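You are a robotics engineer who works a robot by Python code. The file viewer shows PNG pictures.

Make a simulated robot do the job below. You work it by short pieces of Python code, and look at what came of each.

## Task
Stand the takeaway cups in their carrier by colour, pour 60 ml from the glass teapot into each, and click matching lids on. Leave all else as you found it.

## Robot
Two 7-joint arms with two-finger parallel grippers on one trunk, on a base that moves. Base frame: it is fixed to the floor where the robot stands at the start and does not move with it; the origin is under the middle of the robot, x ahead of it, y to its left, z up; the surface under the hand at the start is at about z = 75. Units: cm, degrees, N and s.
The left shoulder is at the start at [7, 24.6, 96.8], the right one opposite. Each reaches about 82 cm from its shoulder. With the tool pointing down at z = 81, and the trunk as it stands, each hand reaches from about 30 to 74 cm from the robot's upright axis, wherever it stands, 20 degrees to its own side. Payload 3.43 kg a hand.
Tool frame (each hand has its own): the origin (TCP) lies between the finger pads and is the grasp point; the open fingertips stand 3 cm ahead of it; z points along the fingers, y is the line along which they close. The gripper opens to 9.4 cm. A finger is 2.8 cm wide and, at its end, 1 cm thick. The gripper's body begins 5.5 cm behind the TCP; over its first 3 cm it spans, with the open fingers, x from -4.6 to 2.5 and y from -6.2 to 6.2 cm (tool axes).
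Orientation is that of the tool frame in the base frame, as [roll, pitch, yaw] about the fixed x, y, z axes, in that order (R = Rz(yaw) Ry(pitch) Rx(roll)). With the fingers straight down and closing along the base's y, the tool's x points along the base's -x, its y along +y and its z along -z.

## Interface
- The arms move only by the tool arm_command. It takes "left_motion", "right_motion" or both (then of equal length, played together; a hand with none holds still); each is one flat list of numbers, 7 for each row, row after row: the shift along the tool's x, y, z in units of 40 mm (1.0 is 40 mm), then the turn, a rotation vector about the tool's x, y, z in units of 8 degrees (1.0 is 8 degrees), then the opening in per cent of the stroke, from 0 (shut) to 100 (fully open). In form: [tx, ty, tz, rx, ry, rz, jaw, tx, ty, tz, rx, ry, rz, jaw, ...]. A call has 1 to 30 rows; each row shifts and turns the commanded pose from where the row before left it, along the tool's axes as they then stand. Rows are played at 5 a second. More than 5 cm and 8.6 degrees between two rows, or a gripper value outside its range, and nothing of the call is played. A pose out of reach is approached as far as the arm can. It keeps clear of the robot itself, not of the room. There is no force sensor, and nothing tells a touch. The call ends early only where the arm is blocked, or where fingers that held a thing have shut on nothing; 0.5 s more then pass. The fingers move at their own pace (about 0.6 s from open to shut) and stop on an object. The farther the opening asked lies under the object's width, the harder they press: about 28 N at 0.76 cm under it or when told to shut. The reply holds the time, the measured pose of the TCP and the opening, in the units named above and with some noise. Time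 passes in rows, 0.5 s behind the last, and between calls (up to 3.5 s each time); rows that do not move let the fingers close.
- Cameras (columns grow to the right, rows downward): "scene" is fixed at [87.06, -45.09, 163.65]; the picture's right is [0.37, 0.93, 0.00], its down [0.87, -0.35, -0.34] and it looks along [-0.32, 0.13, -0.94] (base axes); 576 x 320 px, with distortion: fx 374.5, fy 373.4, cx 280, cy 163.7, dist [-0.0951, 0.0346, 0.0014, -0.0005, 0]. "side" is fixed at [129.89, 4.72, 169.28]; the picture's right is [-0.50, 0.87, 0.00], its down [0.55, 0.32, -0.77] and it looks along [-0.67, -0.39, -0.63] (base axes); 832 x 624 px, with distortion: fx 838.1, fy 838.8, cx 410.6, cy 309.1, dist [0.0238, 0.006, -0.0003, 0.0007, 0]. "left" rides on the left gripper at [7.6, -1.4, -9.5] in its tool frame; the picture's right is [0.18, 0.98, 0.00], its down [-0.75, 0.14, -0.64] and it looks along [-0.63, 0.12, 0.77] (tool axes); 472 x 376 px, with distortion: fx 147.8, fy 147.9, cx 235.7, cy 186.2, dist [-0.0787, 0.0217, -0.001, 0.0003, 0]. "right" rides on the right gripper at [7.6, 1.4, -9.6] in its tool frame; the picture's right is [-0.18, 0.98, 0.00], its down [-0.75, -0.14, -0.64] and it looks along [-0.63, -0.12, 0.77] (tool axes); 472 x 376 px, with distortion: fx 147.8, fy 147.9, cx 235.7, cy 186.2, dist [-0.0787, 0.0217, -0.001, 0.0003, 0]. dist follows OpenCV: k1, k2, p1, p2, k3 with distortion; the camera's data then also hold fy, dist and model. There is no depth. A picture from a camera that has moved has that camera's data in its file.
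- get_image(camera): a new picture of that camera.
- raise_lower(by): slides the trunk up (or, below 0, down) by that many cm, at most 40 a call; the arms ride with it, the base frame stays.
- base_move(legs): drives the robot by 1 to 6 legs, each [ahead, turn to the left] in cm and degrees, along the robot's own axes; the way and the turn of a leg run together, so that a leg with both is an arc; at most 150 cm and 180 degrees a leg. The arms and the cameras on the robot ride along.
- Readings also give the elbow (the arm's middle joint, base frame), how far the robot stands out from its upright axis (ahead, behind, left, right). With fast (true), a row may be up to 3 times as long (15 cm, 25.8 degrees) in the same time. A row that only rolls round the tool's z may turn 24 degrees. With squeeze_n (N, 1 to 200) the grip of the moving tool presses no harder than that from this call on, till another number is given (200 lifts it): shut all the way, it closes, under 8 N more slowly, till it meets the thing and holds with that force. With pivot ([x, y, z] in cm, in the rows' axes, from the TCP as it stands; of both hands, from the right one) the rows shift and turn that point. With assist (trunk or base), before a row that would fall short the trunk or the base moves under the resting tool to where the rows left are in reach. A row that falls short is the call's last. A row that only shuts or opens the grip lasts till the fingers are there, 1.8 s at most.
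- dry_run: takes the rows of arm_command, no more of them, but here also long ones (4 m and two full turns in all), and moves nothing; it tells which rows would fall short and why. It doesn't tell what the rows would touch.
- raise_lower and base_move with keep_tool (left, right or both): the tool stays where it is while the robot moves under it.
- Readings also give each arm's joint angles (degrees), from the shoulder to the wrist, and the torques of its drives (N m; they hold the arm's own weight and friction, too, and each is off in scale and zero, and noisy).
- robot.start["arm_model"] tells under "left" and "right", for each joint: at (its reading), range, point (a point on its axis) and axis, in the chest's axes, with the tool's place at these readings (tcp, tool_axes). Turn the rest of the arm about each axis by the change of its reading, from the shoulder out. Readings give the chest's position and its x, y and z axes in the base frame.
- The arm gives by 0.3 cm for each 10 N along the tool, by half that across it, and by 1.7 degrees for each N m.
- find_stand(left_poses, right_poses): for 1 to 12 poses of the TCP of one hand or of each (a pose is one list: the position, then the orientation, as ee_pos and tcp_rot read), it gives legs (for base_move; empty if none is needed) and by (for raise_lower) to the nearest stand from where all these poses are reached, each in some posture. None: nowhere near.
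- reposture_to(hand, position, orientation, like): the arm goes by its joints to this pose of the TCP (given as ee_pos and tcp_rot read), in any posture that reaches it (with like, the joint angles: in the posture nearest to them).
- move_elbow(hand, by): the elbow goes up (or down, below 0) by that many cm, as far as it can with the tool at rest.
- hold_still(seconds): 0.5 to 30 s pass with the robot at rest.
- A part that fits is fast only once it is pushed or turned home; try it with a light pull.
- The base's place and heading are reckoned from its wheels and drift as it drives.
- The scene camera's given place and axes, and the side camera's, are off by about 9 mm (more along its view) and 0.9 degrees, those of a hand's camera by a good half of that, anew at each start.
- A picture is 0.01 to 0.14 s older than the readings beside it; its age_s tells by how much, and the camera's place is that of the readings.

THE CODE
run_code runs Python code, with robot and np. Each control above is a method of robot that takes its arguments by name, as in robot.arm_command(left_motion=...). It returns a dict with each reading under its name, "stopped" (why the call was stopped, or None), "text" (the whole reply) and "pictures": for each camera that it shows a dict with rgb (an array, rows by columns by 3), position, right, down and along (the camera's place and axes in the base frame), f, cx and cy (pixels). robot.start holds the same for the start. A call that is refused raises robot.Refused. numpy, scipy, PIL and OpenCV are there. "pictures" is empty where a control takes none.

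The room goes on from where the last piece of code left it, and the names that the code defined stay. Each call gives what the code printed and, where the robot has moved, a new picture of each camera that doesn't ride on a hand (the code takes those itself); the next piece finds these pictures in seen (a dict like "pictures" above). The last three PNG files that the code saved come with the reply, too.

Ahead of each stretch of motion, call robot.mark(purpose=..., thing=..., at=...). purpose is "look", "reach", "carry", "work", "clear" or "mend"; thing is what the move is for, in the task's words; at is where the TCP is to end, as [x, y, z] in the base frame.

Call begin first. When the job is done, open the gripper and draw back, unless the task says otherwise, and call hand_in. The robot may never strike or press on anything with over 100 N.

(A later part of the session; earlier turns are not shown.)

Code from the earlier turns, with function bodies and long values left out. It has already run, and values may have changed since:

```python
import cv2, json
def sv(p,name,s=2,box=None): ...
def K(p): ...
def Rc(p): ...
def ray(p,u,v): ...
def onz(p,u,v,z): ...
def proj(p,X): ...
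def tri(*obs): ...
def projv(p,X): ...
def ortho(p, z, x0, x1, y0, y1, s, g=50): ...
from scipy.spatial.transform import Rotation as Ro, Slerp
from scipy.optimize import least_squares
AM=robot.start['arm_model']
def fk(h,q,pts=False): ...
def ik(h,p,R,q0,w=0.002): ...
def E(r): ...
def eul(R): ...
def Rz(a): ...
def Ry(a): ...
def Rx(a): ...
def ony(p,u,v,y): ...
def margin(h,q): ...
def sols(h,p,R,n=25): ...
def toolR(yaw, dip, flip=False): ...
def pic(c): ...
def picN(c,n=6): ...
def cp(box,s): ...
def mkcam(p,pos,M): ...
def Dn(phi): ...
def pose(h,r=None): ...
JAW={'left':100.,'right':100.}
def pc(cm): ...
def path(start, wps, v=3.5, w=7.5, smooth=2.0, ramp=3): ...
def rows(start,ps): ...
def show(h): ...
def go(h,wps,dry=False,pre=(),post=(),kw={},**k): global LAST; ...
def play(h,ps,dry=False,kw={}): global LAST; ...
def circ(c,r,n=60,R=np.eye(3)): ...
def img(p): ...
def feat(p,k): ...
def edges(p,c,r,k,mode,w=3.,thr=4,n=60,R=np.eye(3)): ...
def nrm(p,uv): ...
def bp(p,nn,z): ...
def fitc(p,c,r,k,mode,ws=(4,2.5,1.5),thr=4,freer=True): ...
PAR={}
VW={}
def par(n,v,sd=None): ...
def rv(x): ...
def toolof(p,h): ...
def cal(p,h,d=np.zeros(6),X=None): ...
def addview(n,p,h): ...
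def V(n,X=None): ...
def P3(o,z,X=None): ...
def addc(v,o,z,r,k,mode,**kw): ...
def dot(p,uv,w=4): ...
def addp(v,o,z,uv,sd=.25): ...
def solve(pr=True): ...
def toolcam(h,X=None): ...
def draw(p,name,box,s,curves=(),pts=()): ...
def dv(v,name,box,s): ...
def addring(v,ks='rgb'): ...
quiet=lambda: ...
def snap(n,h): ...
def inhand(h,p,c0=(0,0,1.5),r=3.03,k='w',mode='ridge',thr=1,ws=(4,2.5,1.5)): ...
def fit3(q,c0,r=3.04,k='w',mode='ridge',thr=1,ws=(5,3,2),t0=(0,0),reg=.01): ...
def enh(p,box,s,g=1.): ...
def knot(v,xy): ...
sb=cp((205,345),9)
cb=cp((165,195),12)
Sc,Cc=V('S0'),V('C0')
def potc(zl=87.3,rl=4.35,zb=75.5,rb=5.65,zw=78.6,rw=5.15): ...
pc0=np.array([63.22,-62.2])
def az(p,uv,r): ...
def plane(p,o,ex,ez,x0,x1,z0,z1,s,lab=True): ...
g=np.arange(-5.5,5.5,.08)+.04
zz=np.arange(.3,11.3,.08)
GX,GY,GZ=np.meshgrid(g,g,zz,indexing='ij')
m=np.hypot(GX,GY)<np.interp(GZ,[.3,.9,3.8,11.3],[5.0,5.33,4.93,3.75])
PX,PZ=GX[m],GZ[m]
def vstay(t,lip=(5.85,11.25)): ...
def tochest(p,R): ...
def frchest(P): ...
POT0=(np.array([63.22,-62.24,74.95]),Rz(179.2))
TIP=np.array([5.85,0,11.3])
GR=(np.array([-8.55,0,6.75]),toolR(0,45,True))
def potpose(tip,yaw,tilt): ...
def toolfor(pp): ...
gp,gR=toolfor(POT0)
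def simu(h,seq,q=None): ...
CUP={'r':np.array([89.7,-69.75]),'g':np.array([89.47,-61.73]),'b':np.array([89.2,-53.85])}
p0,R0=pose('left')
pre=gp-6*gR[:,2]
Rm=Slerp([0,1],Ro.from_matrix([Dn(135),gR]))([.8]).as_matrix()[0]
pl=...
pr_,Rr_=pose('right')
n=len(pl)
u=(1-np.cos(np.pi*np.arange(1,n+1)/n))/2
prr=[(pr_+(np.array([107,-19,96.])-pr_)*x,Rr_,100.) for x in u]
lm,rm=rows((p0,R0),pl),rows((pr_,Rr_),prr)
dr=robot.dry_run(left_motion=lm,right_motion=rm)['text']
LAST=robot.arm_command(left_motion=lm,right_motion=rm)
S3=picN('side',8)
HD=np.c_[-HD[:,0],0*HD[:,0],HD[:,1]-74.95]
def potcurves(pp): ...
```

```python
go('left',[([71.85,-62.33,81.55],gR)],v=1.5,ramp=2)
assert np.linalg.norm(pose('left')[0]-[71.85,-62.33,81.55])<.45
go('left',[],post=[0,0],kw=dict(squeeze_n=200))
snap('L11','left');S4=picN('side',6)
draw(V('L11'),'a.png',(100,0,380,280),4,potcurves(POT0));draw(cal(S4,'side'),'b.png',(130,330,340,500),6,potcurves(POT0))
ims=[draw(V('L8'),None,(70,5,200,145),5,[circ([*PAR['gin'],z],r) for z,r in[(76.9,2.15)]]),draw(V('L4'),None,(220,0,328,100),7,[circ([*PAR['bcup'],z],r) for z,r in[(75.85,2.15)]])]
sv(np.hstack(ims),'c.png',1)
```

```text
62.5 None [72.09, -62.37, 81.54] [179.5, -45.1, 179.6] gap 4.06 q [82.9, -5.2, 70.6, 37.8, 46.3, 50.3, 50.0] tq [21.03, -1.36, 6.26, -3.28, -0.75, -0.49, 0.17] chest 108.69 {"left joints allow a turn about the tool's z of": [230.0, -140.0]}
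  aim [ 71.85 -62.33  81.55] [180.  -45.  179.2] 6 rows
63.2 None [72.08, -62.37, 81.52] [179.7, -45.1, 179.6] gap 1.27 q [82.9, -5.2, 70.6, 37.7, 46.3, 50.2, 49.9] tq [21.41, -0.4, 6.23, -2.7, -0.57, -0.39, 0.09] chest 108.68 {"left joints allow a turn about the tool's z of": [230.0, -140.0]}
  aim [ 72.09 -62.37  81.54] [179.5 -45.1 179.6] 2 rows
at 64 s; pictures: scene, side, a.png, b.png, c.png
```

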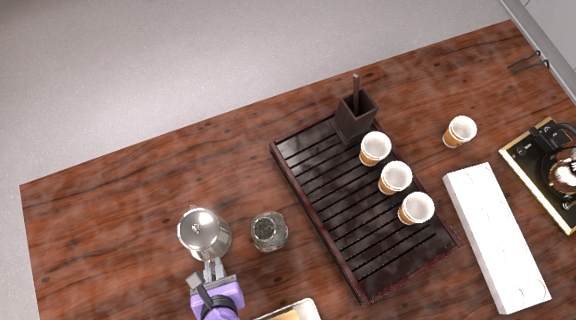

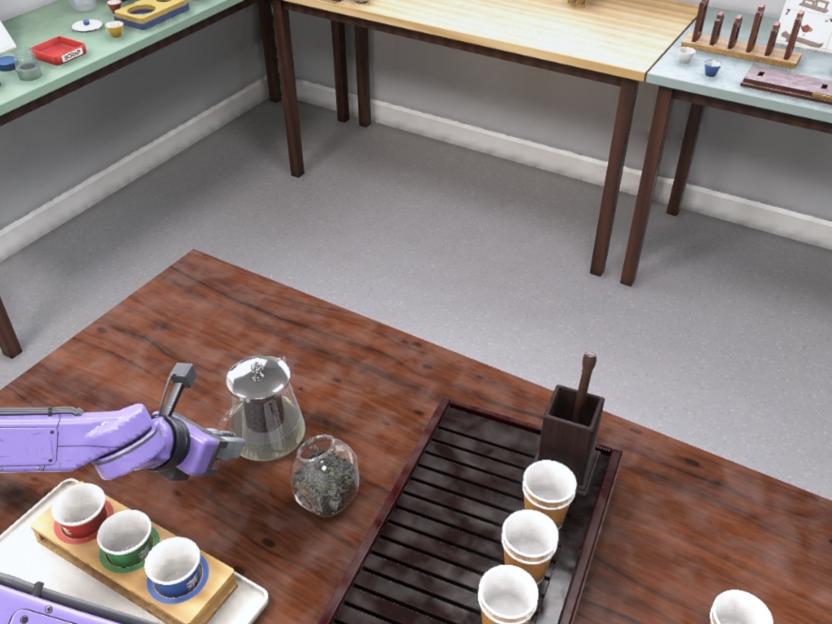

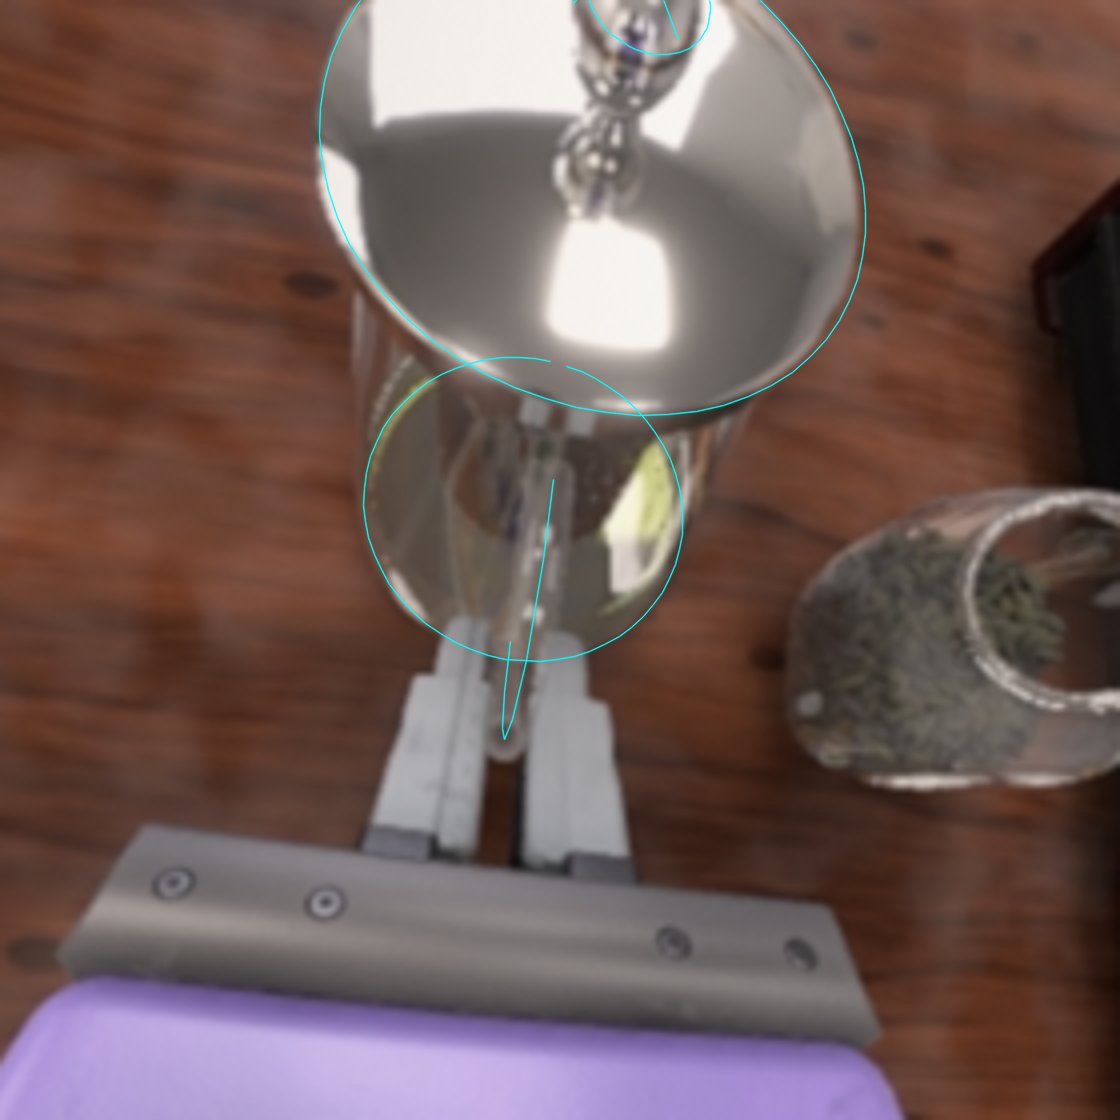

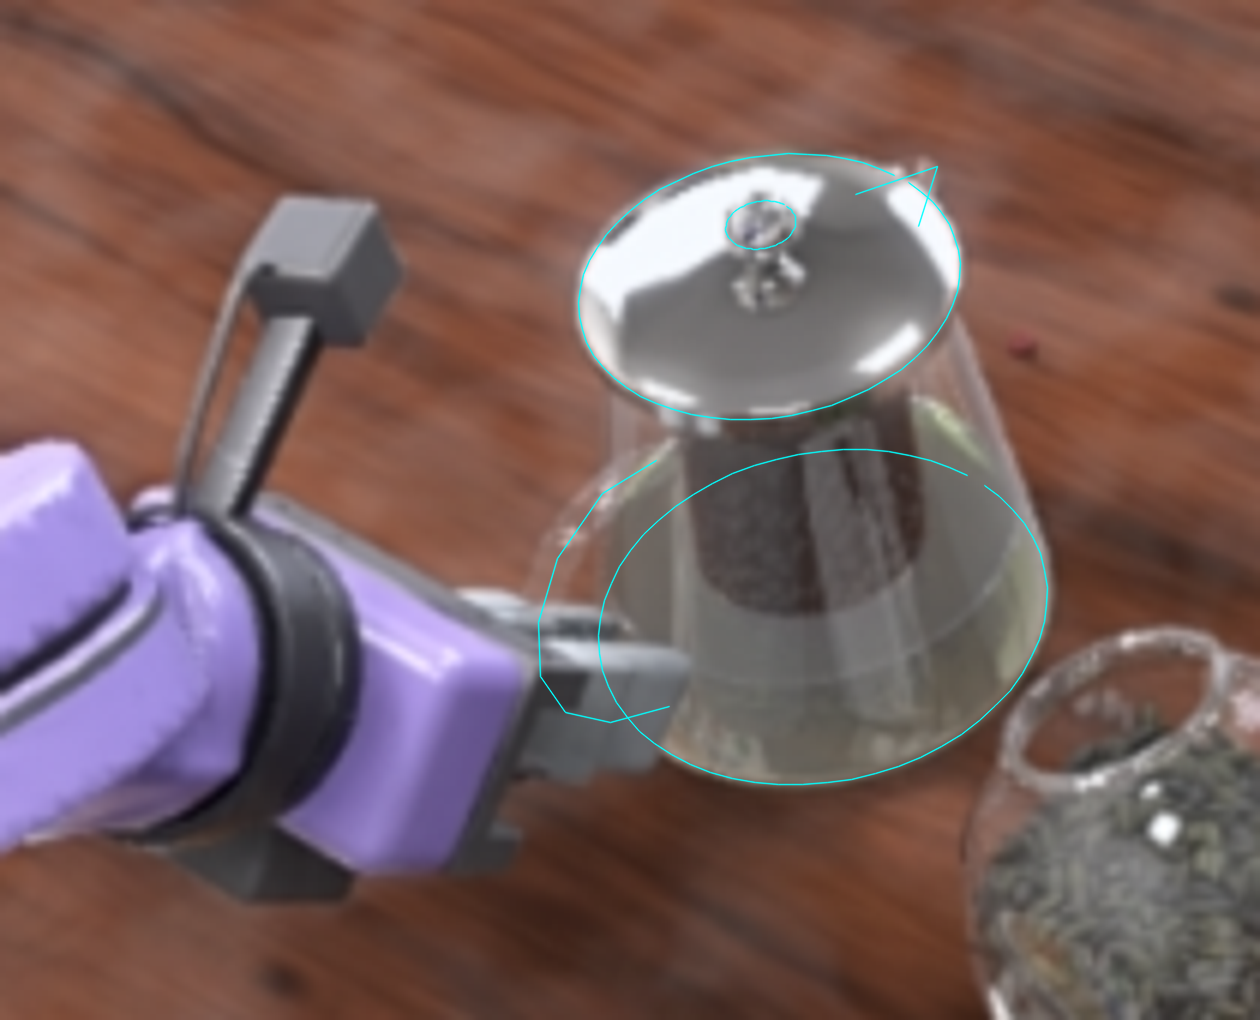

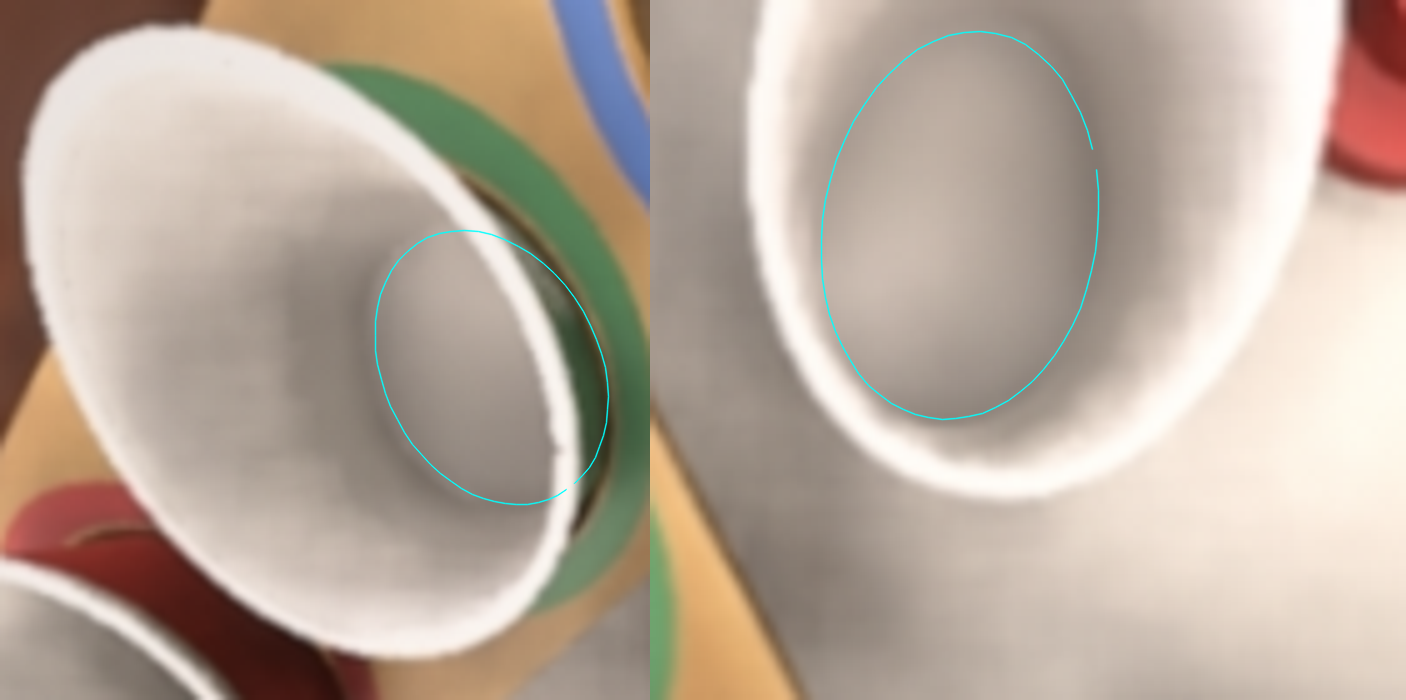

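```python
GP=pose('left');GR=(POT0[1].T@(GP[0]-POT0[0]),POT0[1].T@GP[1]);print(GR[0])
def potnow():
    p,R=pose('left');Rp=R@GR[1].T;return p-Rp@GR[0],Rp
robot.mark(purpose='carry',thing='glass teapot',at=[102,-57,96])
go('left',[(GP[0]+[0,0,3.5],)],v=1.0,ramp=2)
snap('L12','left');S5=picN('side',6);C5=picN('scene',6)
draw(V('L12'),'a.png',(100,0,380,280),4,potcurves(potnow()));draw(cal(S5,'side'),'b.png',(130,310,340,480),6,potcurves(potnow()));
```

```text
[-8.86  0.01  6.57]
66.0 None [71.8, -62.23, 85.13] [179.6, -44.8, 179.6] gap 1.27 q [87.3, -3.0, 71.2, 42.7, 47.6, 54.1, 48.4] tq [24.45, 0.65, 7.32, -3.19, -1.08, -0.7, 0.07] chest 108.8 {"left joints allow a turn about the tool's z of": [230.0, -150.0]}
  aim [ 72.08 -62.37  85.02] [179.7 -45.1 179.6] 6 rows
at 66 s; pictures: scene, side, a.png, b.png
```

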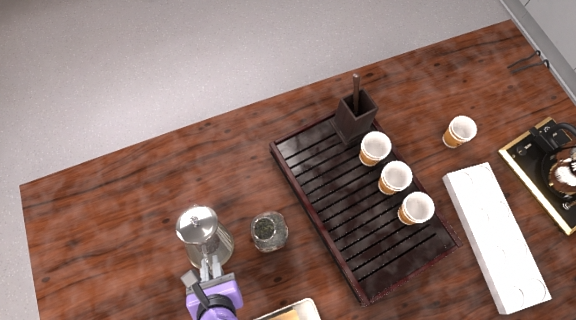

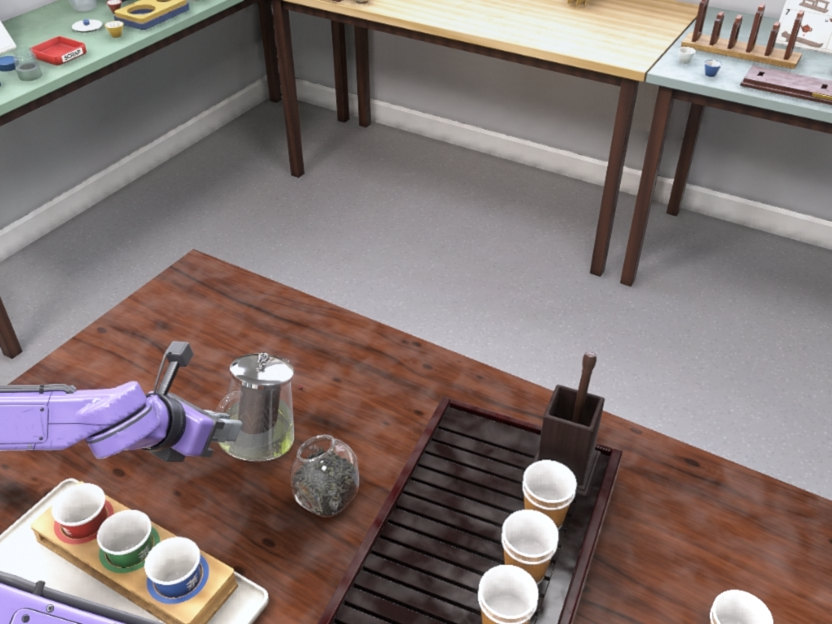

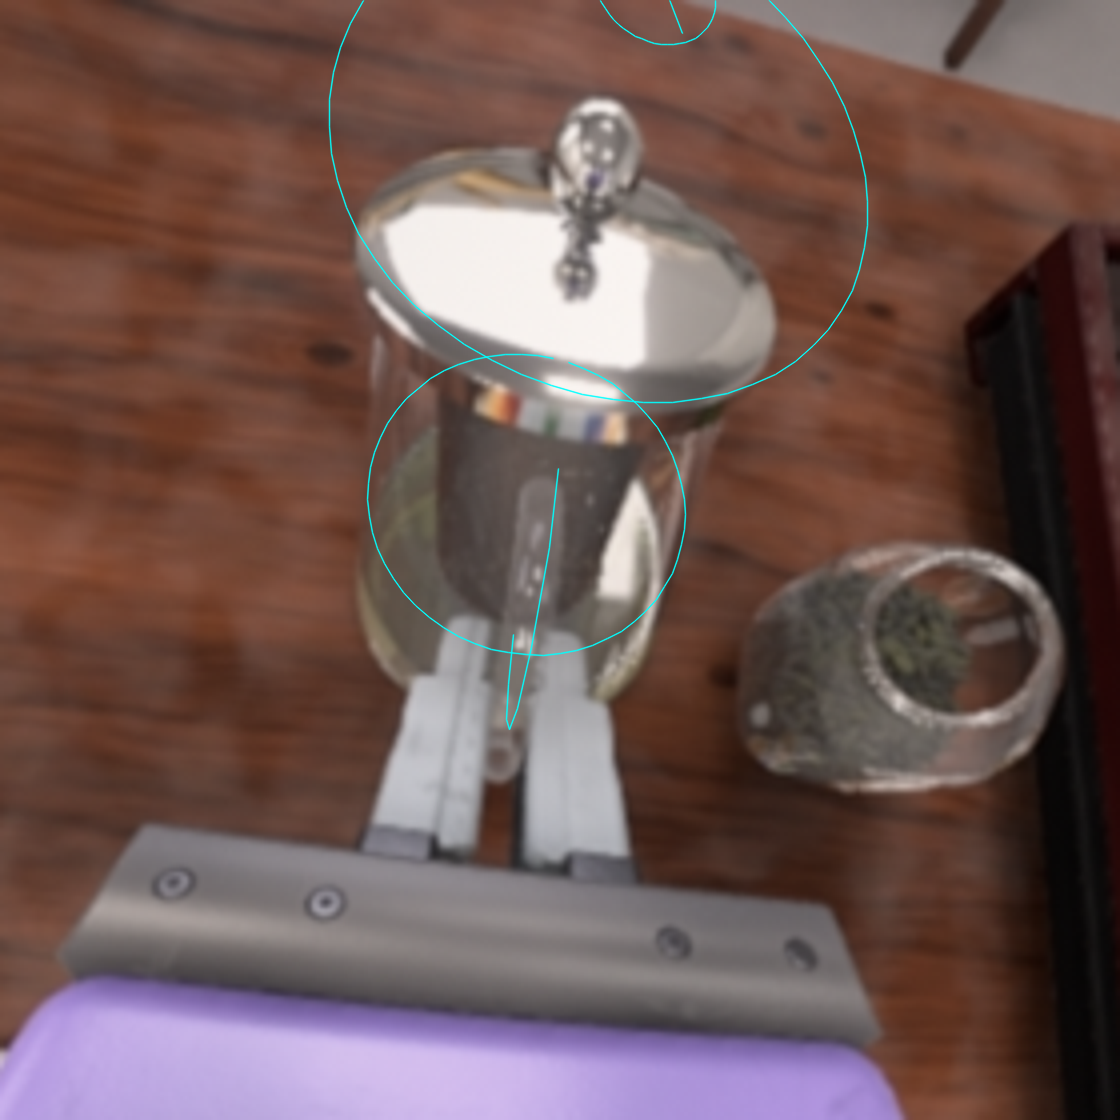

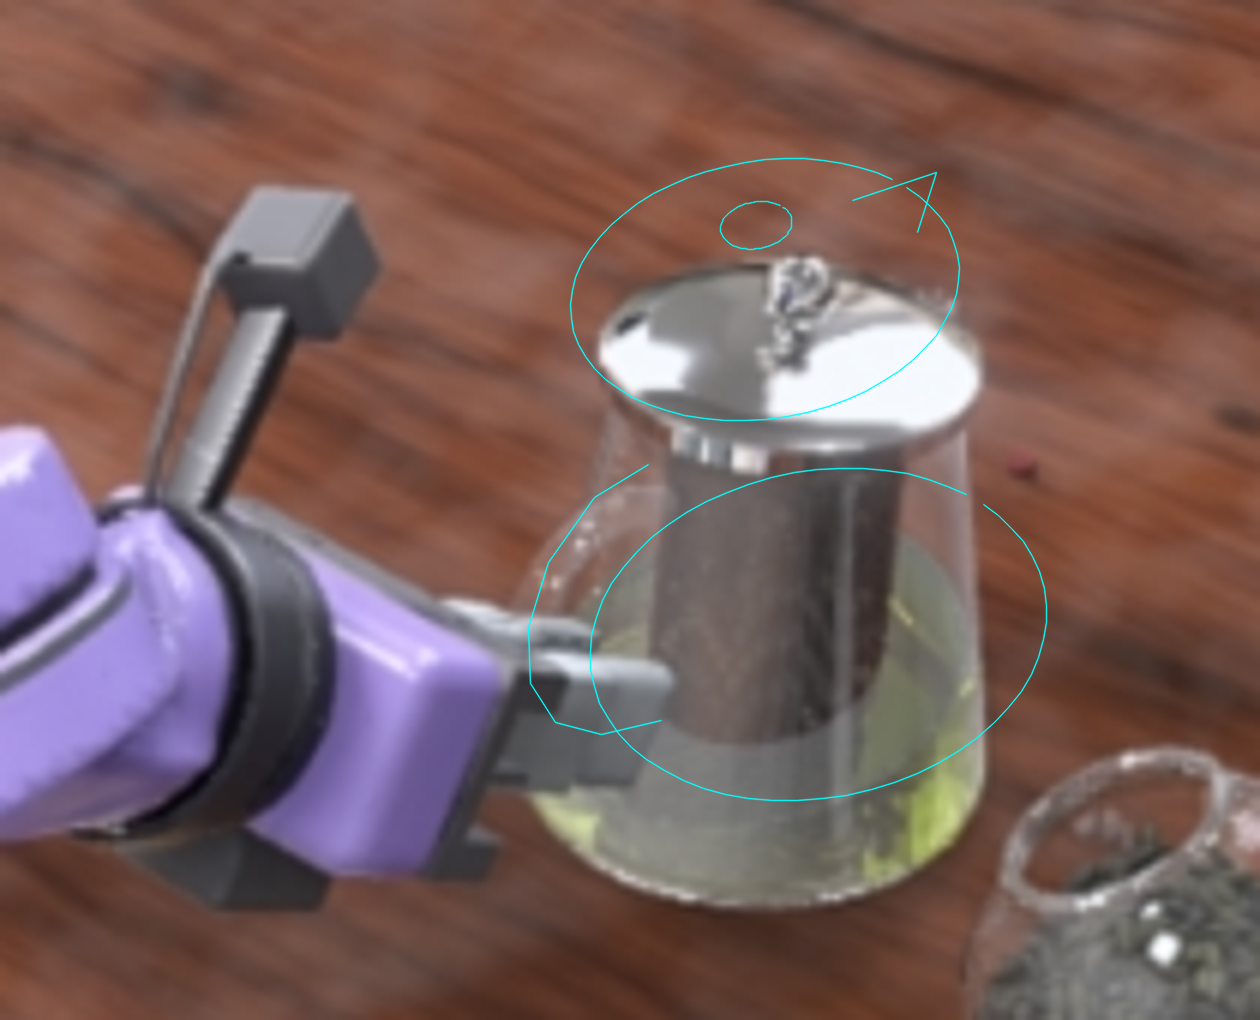

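```python
def sil(p,pp,uv,prof):
    # signed distance (cm) of the rays through uv from the outline of a body of revolution
    D=nrm(p,uv)@Rc(p).T@pp[1];o=pp[1].T@(p['position']-pp[0]);D/=np.linalg.norm(D,axis=1)[:,None]
    z0,r0,rad=prof;Cn=circ([0,0,z0],r0,360);W=Cn[None]-o;al=(W*D[:,None]).sum(-1)
    return np.sqrt(np.maximum((W*W).sum(-1)-al**2,0)).min(1)-rad
la=cp((100,0),4);s5=cp((130,310),6);s4=cp((130,330),6)
A=lambda f,l:np.array([f(*x) for x in l])
lid10=A(la,[(389,210),(402,140),(450,88),(545,55),(640,85),(715,150),(755,250),(735,330)])
lid11=A(la,[(358,3),(326,70),(317,150),(340,235),(757,3),(825,90),(860,215),(835,330)])
lid0=A(sb,[(188,320),(210,235),(310,145),(500,90),(620,103),(735,175),(770,265)])
bot0=A(sb,[(222,860),(330,1000),(530,1045),(720,995),(850,890),(903,760)])
def f(x):
    pp=(np.r_[x[:2],74.95],POT0[1]);return np.r_[sil(V('L10'),pp,lid10,(x[2],x[3],.4)),sil(V('L11'),pp,lid11,(x[2],x[3],.4)),sil(Sc,pp,lid0,(x[2],x[3],.4)),sil(Sc,pp,bot0,(x[4],x[5],.8)),(proj(V('L10'),pp[0]+[0,0,x[6]])[0]-la(596,136))*.1,(proj(Sc,pp[0]+[0,0,x[6]])[0]-sb(470,205))*.1]
s=least_squares(f,[63.2,-62.2,12,4,.9,4.7,14]);print(s.x,np.std(s.fun));LIDP=(s.x[2],s.x[3],.4);BOTP=(s.x[4],s.x[5],.8);ZK=s.x[6];POT0=(np.r_[s.x[:2],74.95],POT0[1])
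def fitpot(obs,pp0):
    def mk(x): return pp0[0]+x[:3],pp0[1]@rv(x[3:])
    def f(x):
        pp=mk(x);o=[[(pp[1][:,0]@pose('left')[1][:,1])*20]]
        for p,kind,uv in obs:
            if kind in('knob','tip'):
                X=pp[0]+pp[1]@([0,0,ZK] if kind=='knob' else TIP);o.append((proj(p,X)[0]-uv)*np.linalg.norm(X-p['position'])/p['f'])
            else: o.append(sil(p,pp,uv,LIDP if kind=='lid' else BOTP))
        return np.concatenate(o)
    s=least_squares(f,np.zeros(6),loss='soft_l1',f_scale=.1);pp=mk(s.x);print('pot',pp[0],eul(pp[1]),'sd',np.std(s.fun).round(3),'lowest',(pp[0]+circ([0,0,BOTP[0]],BOTP[1])@pp[1].T)[:,2].min()-.8,'tip',pp[0]+pp[1]@TIP);return pp
ob=[(V('L12'),'lid',A(la,[(355,245),(378,190),(440,152),(510,146),(690,195),(755,260),(776,325)])),(V('L12'),'knob',la(597,152)),(Sc,'knob',s5(800,287)),(Sc,'lid',A(s5,[(598,350),(630,302),(720,267),(860,275),(940,315),(982,378)])),(Sc,'bot',A(s5,[(550,835),(640,888),(770,909),(900,885),(970,825)]))]
ppB=fitpot(ob,(np.array([65.5,-62.2,76.5]),POT0[1]@Ry(17)))
tp,tR=pose('left')
Ra,ta=GP[1].T@POT0[1],GP[1].T@(POT0[0]-GP[0]);Rb,tb=tR.T@ppB[1],tR.T@(ppB[0]-tp)
M=Rb@Ra.T;tt=tb-M@ta;ix=np.ix_([0,2],[0,2]);cc=np.linalg.solve(np.eye(2)-M[ix],tt[[0,2]]);print('pivot in tool',cc,'in pot',Ra.T@(np.array([cc[0],0,cc[1]])-ta))
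draw(V('L12'),'a.png',(100,0,380,280),4,potcurves(ppB));draw(cal(S5,'side'),'b.png',(130,310,340,480),6,potcurves(ppB))
R3=picN('right',8);sv(np.hstack([enh(R3,(360,195,440,285),9),enh(C5,(165,195,245,285),9)]),'c.png',1)
```

```text
[ 63.2  -62.25  11.94   4.09   1.12   4.82  14.01] 0.05367328243657418
pot [ 66.13 -61.96  76.33] [ -1.55  18.31 179.22] sd 0.078 lowest 75.07463571896811 tip [ 57.03 -62.15  85.22]
pivot in tool [ 1.91 -1.39] in pot [-8.52  0.01  8.9 ]
at 66 s; pictures: a.png, b.png, c.png
```

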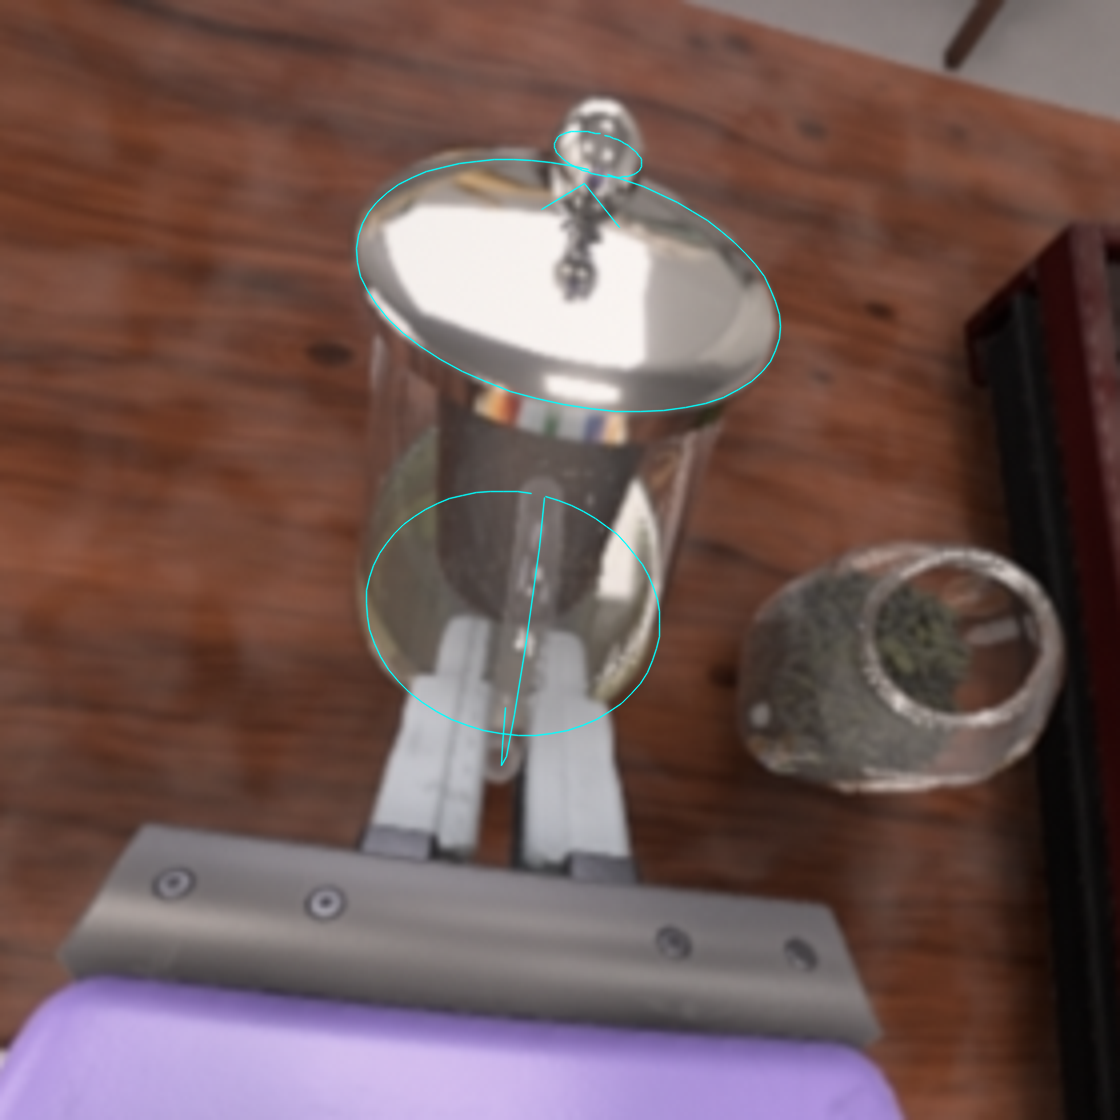

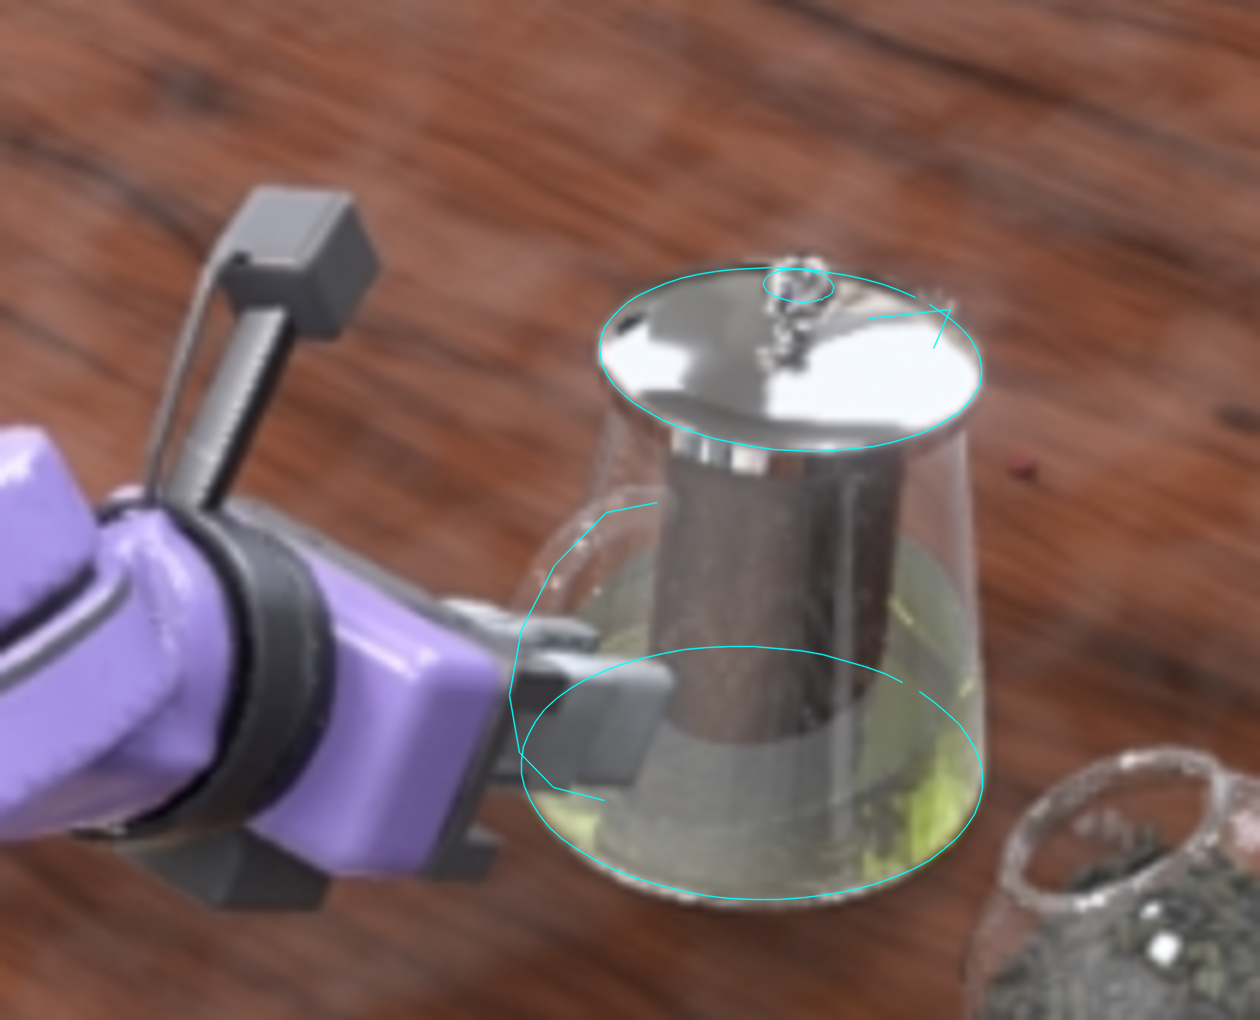

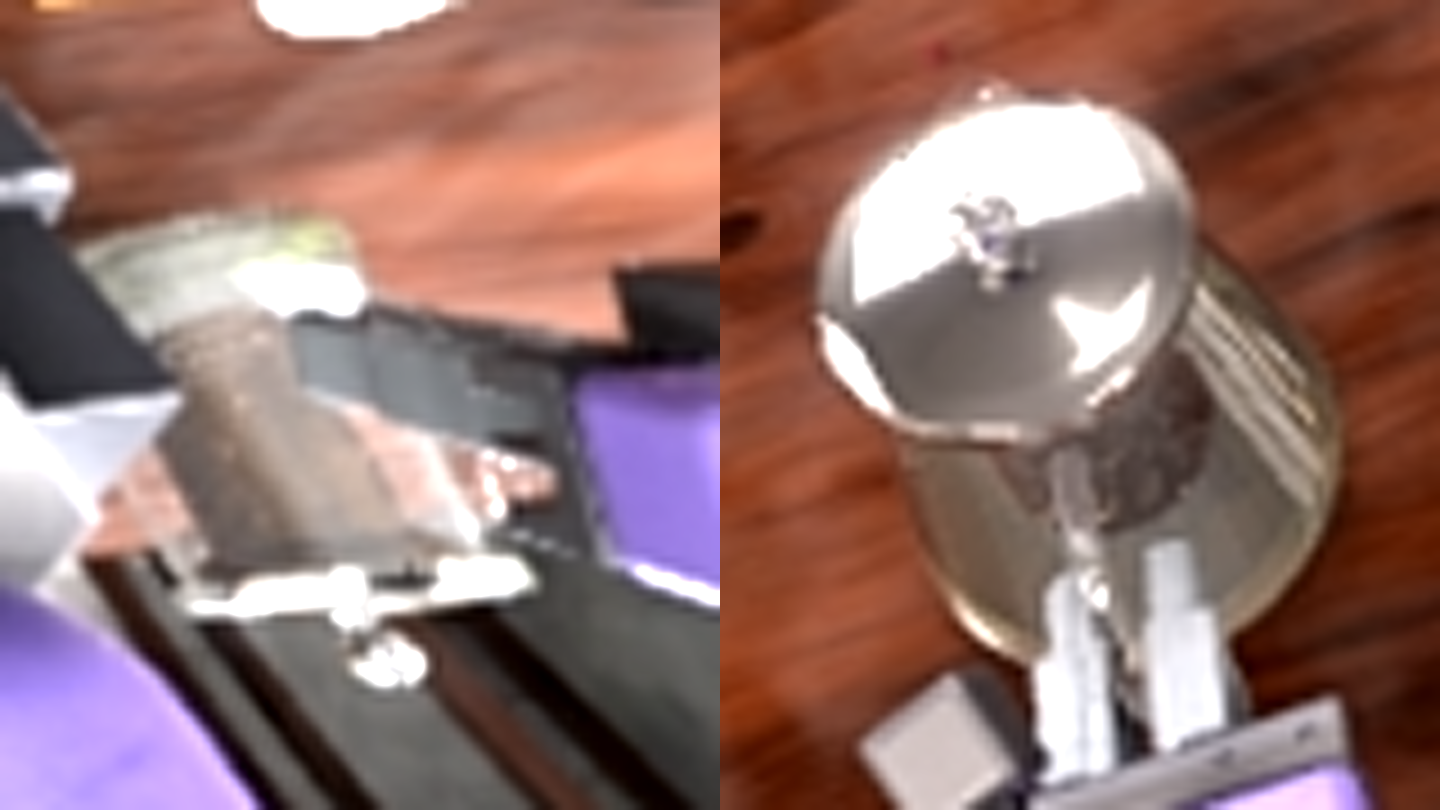

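```python
def setgr(pp):
    global GR
    tp,tR=pose('left');GR=(pp[1].T@(tp-pp[0]),pp[1].T@tR)
    print('tcp in pot',GR[0],'dip',np.degrees(np.arcsin(-GR[1][2,2])).round(1),'tips',GR[0]+GR[1]@[1.4,0,3],GR[0]+GR[1]@[-1.4,0,3])
setgr(ppB)
go('left',[(pose('left')[0]+[0,0,1.5],)],v=.6,ramp=2)
snap('L13','left');S6=picN('side',6)
draw(V('L13'),'a.png',(100,0,380,280),4,potcurves(potnow()));draw(cal(S6,'side'),'b.png',(130,310,340,480),6,potcurves(potnow()));
```

```text
tcp in pot [-8.15  0.01  6.57] dip 26.9 tips [-4.84  0.01  6.46] [-6.1   0.07  3.97]
67.3 None [71.97, -62.36, 86.4] [179.7, -44.6, 179.4] gap 1.28 q [89.0, -2.2, 71.4, 44.4, 48.3, 55.6, 47.5] tq [27.04, 1.3, 8.42, -4.04, -1.87, -1.06, 0.1] chest 108.8 {"left joints allow a turn about the tool's z of": [230.0, -150.0]}
  aim [ 71.8  -62.23  86.63] [179.6 -44.8 179.6] 5 rows
at 67 s; pictures: scene, side, a.png, b.png
```

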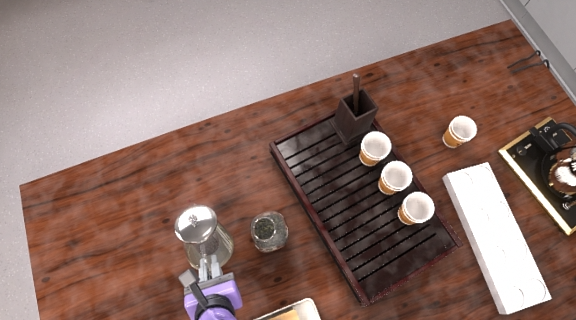

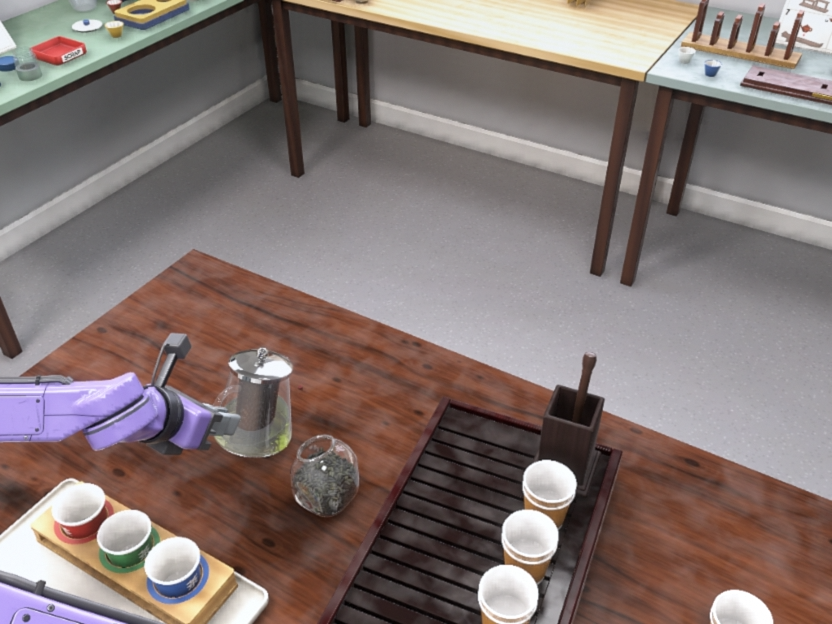

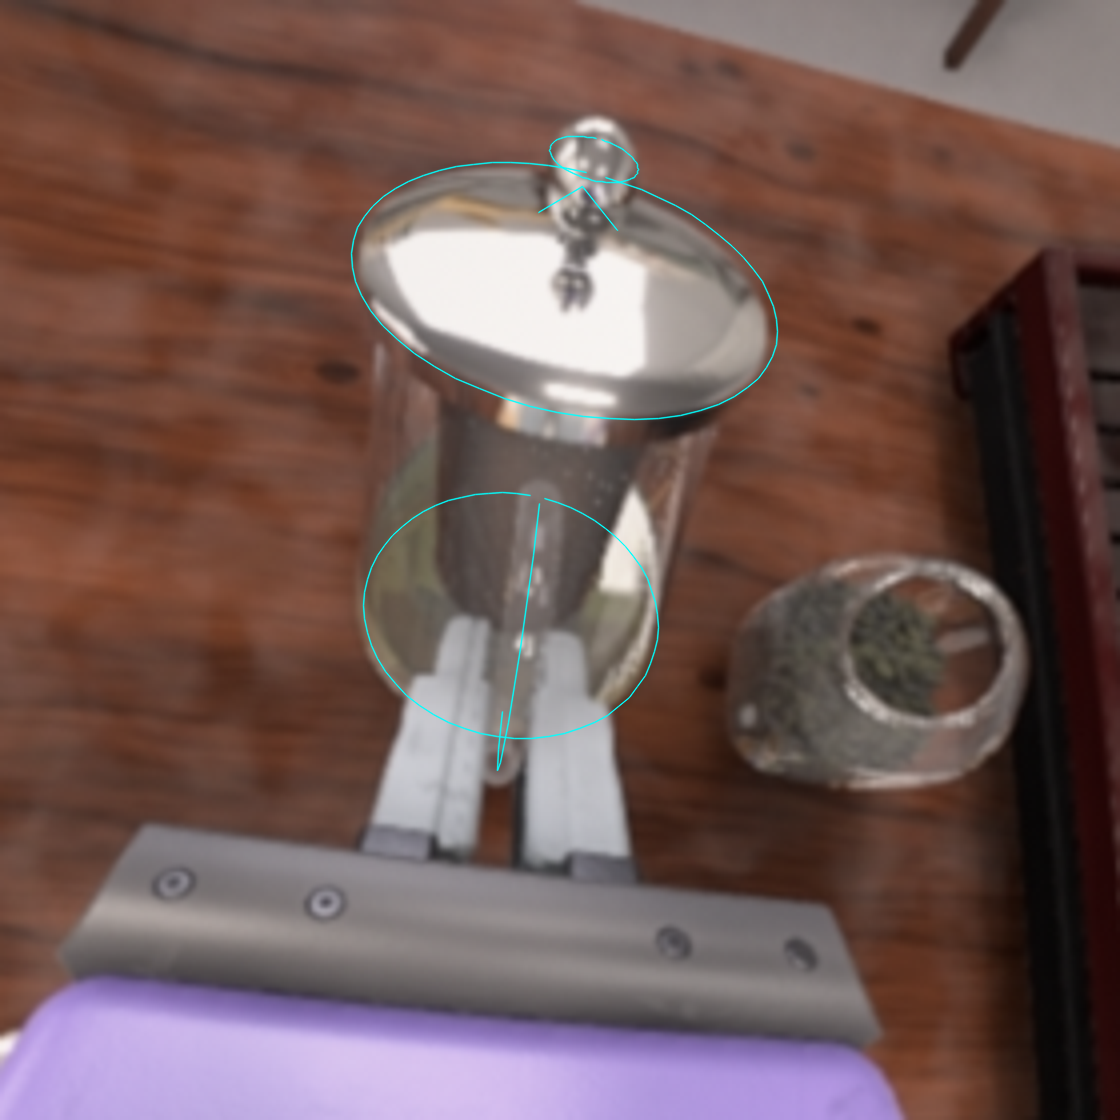

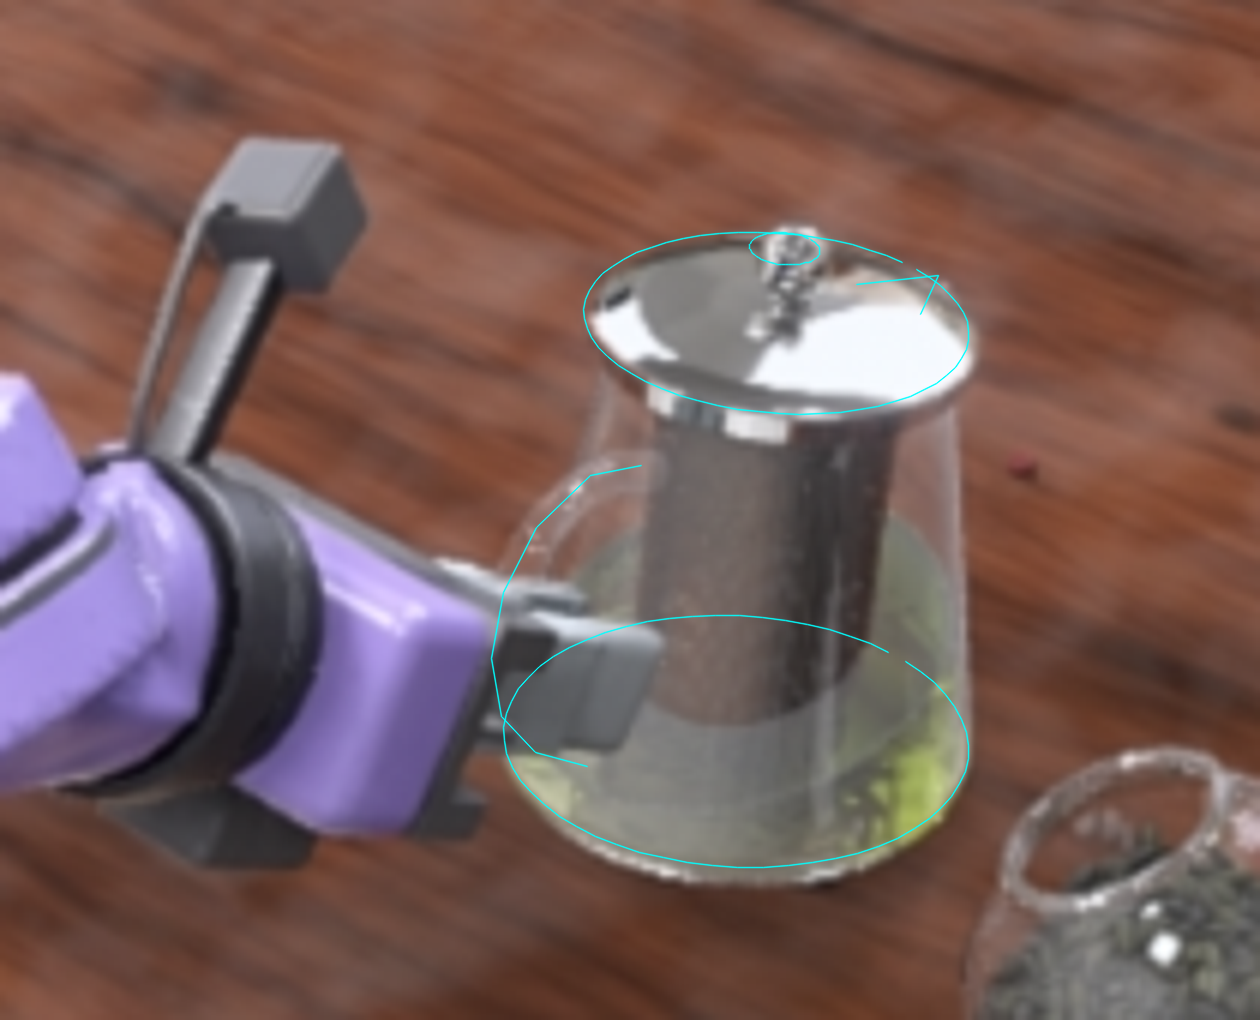

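```python
ob=[(V('L13'),'lid',A(la,[(356,255),(378,205),(440,169),(500,165),(690,212),(748,268),(769,332)])),(V('L13'),'knob',la(593,168)),(Sc,'knob',s5(792,255)),(Sc,'lid',A(s5,[(588,315),(620,272),(710,241),(860,252),(935,292),(976,355)])),(Sc,'bot',A(s5,[(545,815),(640,868),(760,886),(880,864),(955,800)]))]
ppC=fitpot(ob,potnow());setgr(ppC)
prof=[(0.05,4.7),(.4,5.3),(1.1,5.62),(2,5.5),(3,5.33),(4,5.17),(5,5.0),(6,4.85),(7,4.7),(8,4.52),(9,4.36),(10,4.2),(11,4.05),(11.9,4.5)]
SURF=np.vstack([circ([0,0,z],r,48) for z,r in prof]+[np.linspace([4.5,0,8.3],TIP,8)])
def clear(pp):
    X=pp[0]+SURF@pp[1].T;o={}
    cyl=lambda c,r,z:np.hypot(np.maximum(np.hypot(*(X[:,:2]-c).T)-r,0),np.maximum(X[:,2]-z,0)).min()
    o['cups']=min(cyl(c,3.2,82.75) for c in CUP.values());o['lids']=min(cyl(PAR[k+'lid'],3.2,76.95) for k in 'rgb')
    Y=(X[:,:2]-PAR['gring'])@Rz(2.2)[:2,:2];o['carrier']=np.sqrt(np.maximum(abs(Y[:,0])-4.4,0)**2+np.maximum(abs(Y[:,1])-13.5,0)**2+np.maximum(X[:,2]-79.2,0)**2).min()
    return {k:round(float(v),1) for k,v in o.items()}
par('bin',CUP['b'],.5)
for k in 'rgb': addc('S3',k+'in','zin','rrim','w','ridge',thr=1,ws=(2,1.5))
def pourpose(k,yaw,tilt,h=1.8,back=.3): return potpose(np.r_[CUP[k],82.7+h]-back*Rz(yaw)[:,0],yaw,tilt)
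ims=[]
for yaw in (180,165,150):
    print(yaw,[(t,clear(pourpose('b',yaw,t))) for t in (45,50,55,60)])
    ims.append(np.vstack([draw(V('S3'),None,(60,460,220,610),3,potcurves(pourpose(k,yaw,t))+[circ([*CUP[k],80.2],2.6)]) for k,t in (('b',56),('g',70))]))
sv(np.hstack(ims),'a.png',1)
```

```text
pot [ 66.45 -62.05  77.39] [ -1.44  19.55 179.11] sd 0.076 lowest 76.02551470111015 tip [ 57.15 -62.19  86.08]
tcp in pot [-8.23  0.05  6.64] dip 25.8 tips [-4.91  0.06  6.6 ] [-6.14  0.11  4.08]
S3 rin rrim [ 89.66 -69.74  82.6 ] 3.09 51 0.023
S3 gin rrim [ 89.42 -61.73  82.6 ] 3.07 60 0.022
S3 bin rrim [ 89.15 -53.83  82.6 ] 3.09 59 0.024
180 [(45, {'cups': 0.5, 'lids': 0.2, 'carrier': 1.8}), (50, {'cups': 0.8, 'lids': 1.0, 'carrier': 2.3}), (55, {'cups': 1.1, 'lids': 1.7, 'carrier': 2.9}), (60, {'cups': 1.4, 'lids': 2.6, 'carrier': 3.5})]
165 [(45, {'cups': 0.5, 'lids': 0.2, 'carrier': 1.3}), (50, {'cups': 0.8, 'lids': 1.0, 'carrier': 1.9}), (55, {'cups': 1.1, 'lids': 1.7, 'carrier': 2.5}), (60, {'cups': 1.4, 'lids': 2.6, 'carrier': 3.2})]
150 [(45, {'cups': 0.2, 'lids': 0.5, 'carrier': 0.4}), (50, {'cups': 0.5, 'lids': 1.3, 'carrier': 1.0}), (55, {'cups': 0.9, 'lids': 2.1, 'carrier': 1.7}), (60, {'cups': 1.1, 'lids': 2.9, 'carrier': 2.4})]
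at 67 s; pictures: a.png
```

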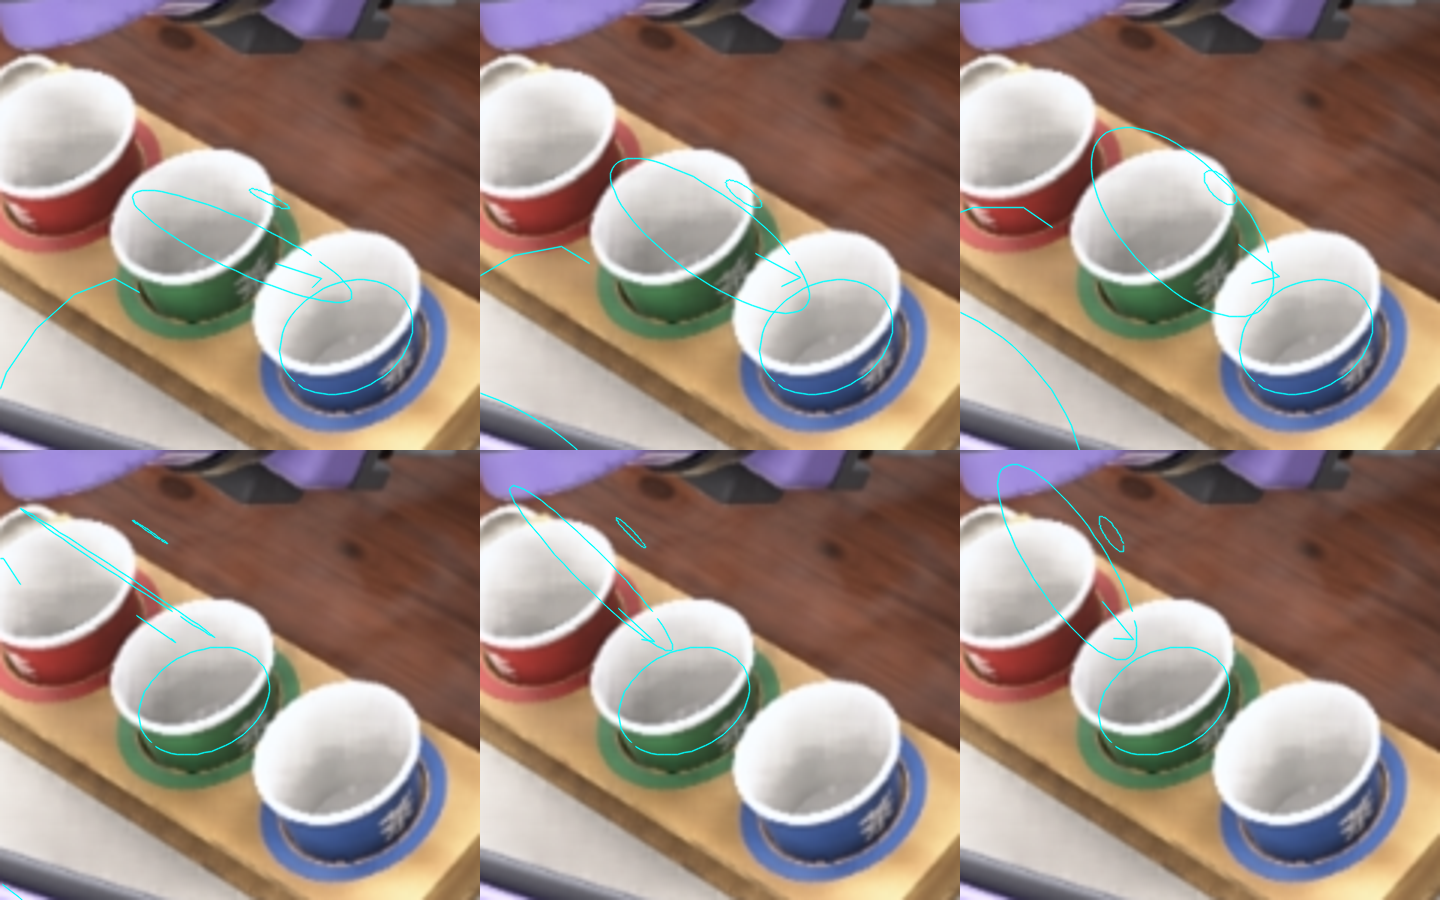

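```python
pp1=(np.array([71.5,-62.3,88.3]),Rz(177)@Ry(30))
t1=toolfor(pp1);print(t1[0])
ps=go('left',[t1],dry=True,v=1.6,w=2)
go('left',[t1],v=1.6,w=2)
snap('L14','left');S6=picN('side',6)
sv(np.hstack([draw(V(v),None,(170,10,310,210),5,[]) for v in('L13','L14')]),'a.png',1);draw(cal(S6,'side'),'b.png',(100,270,310,440),6,potcurves(potnow()));
```

```text
[ 75.29 -62.55  98.17]
11 rows every row is in reach
69.9 None [75.54, -62.48, 98.34] [-178.6, -34.9, 175.7] gap 1.28 q [103.2, 2.5, 75.4, 53.1, 61.3, 74.5, 28.8] tq [26.05, 2.27, 10.4, -6.05, -1.43, -1.14, 0.03] chest 108.8 {"left joints allow a turn about the tool's z of": [200.0, -150.0]}
  aim [ 75.29 -62.55  98.17] [-178.73  -34.14  175.69] 11 rows
at 70 s; pictures: scene, side, a.png, b.png
```

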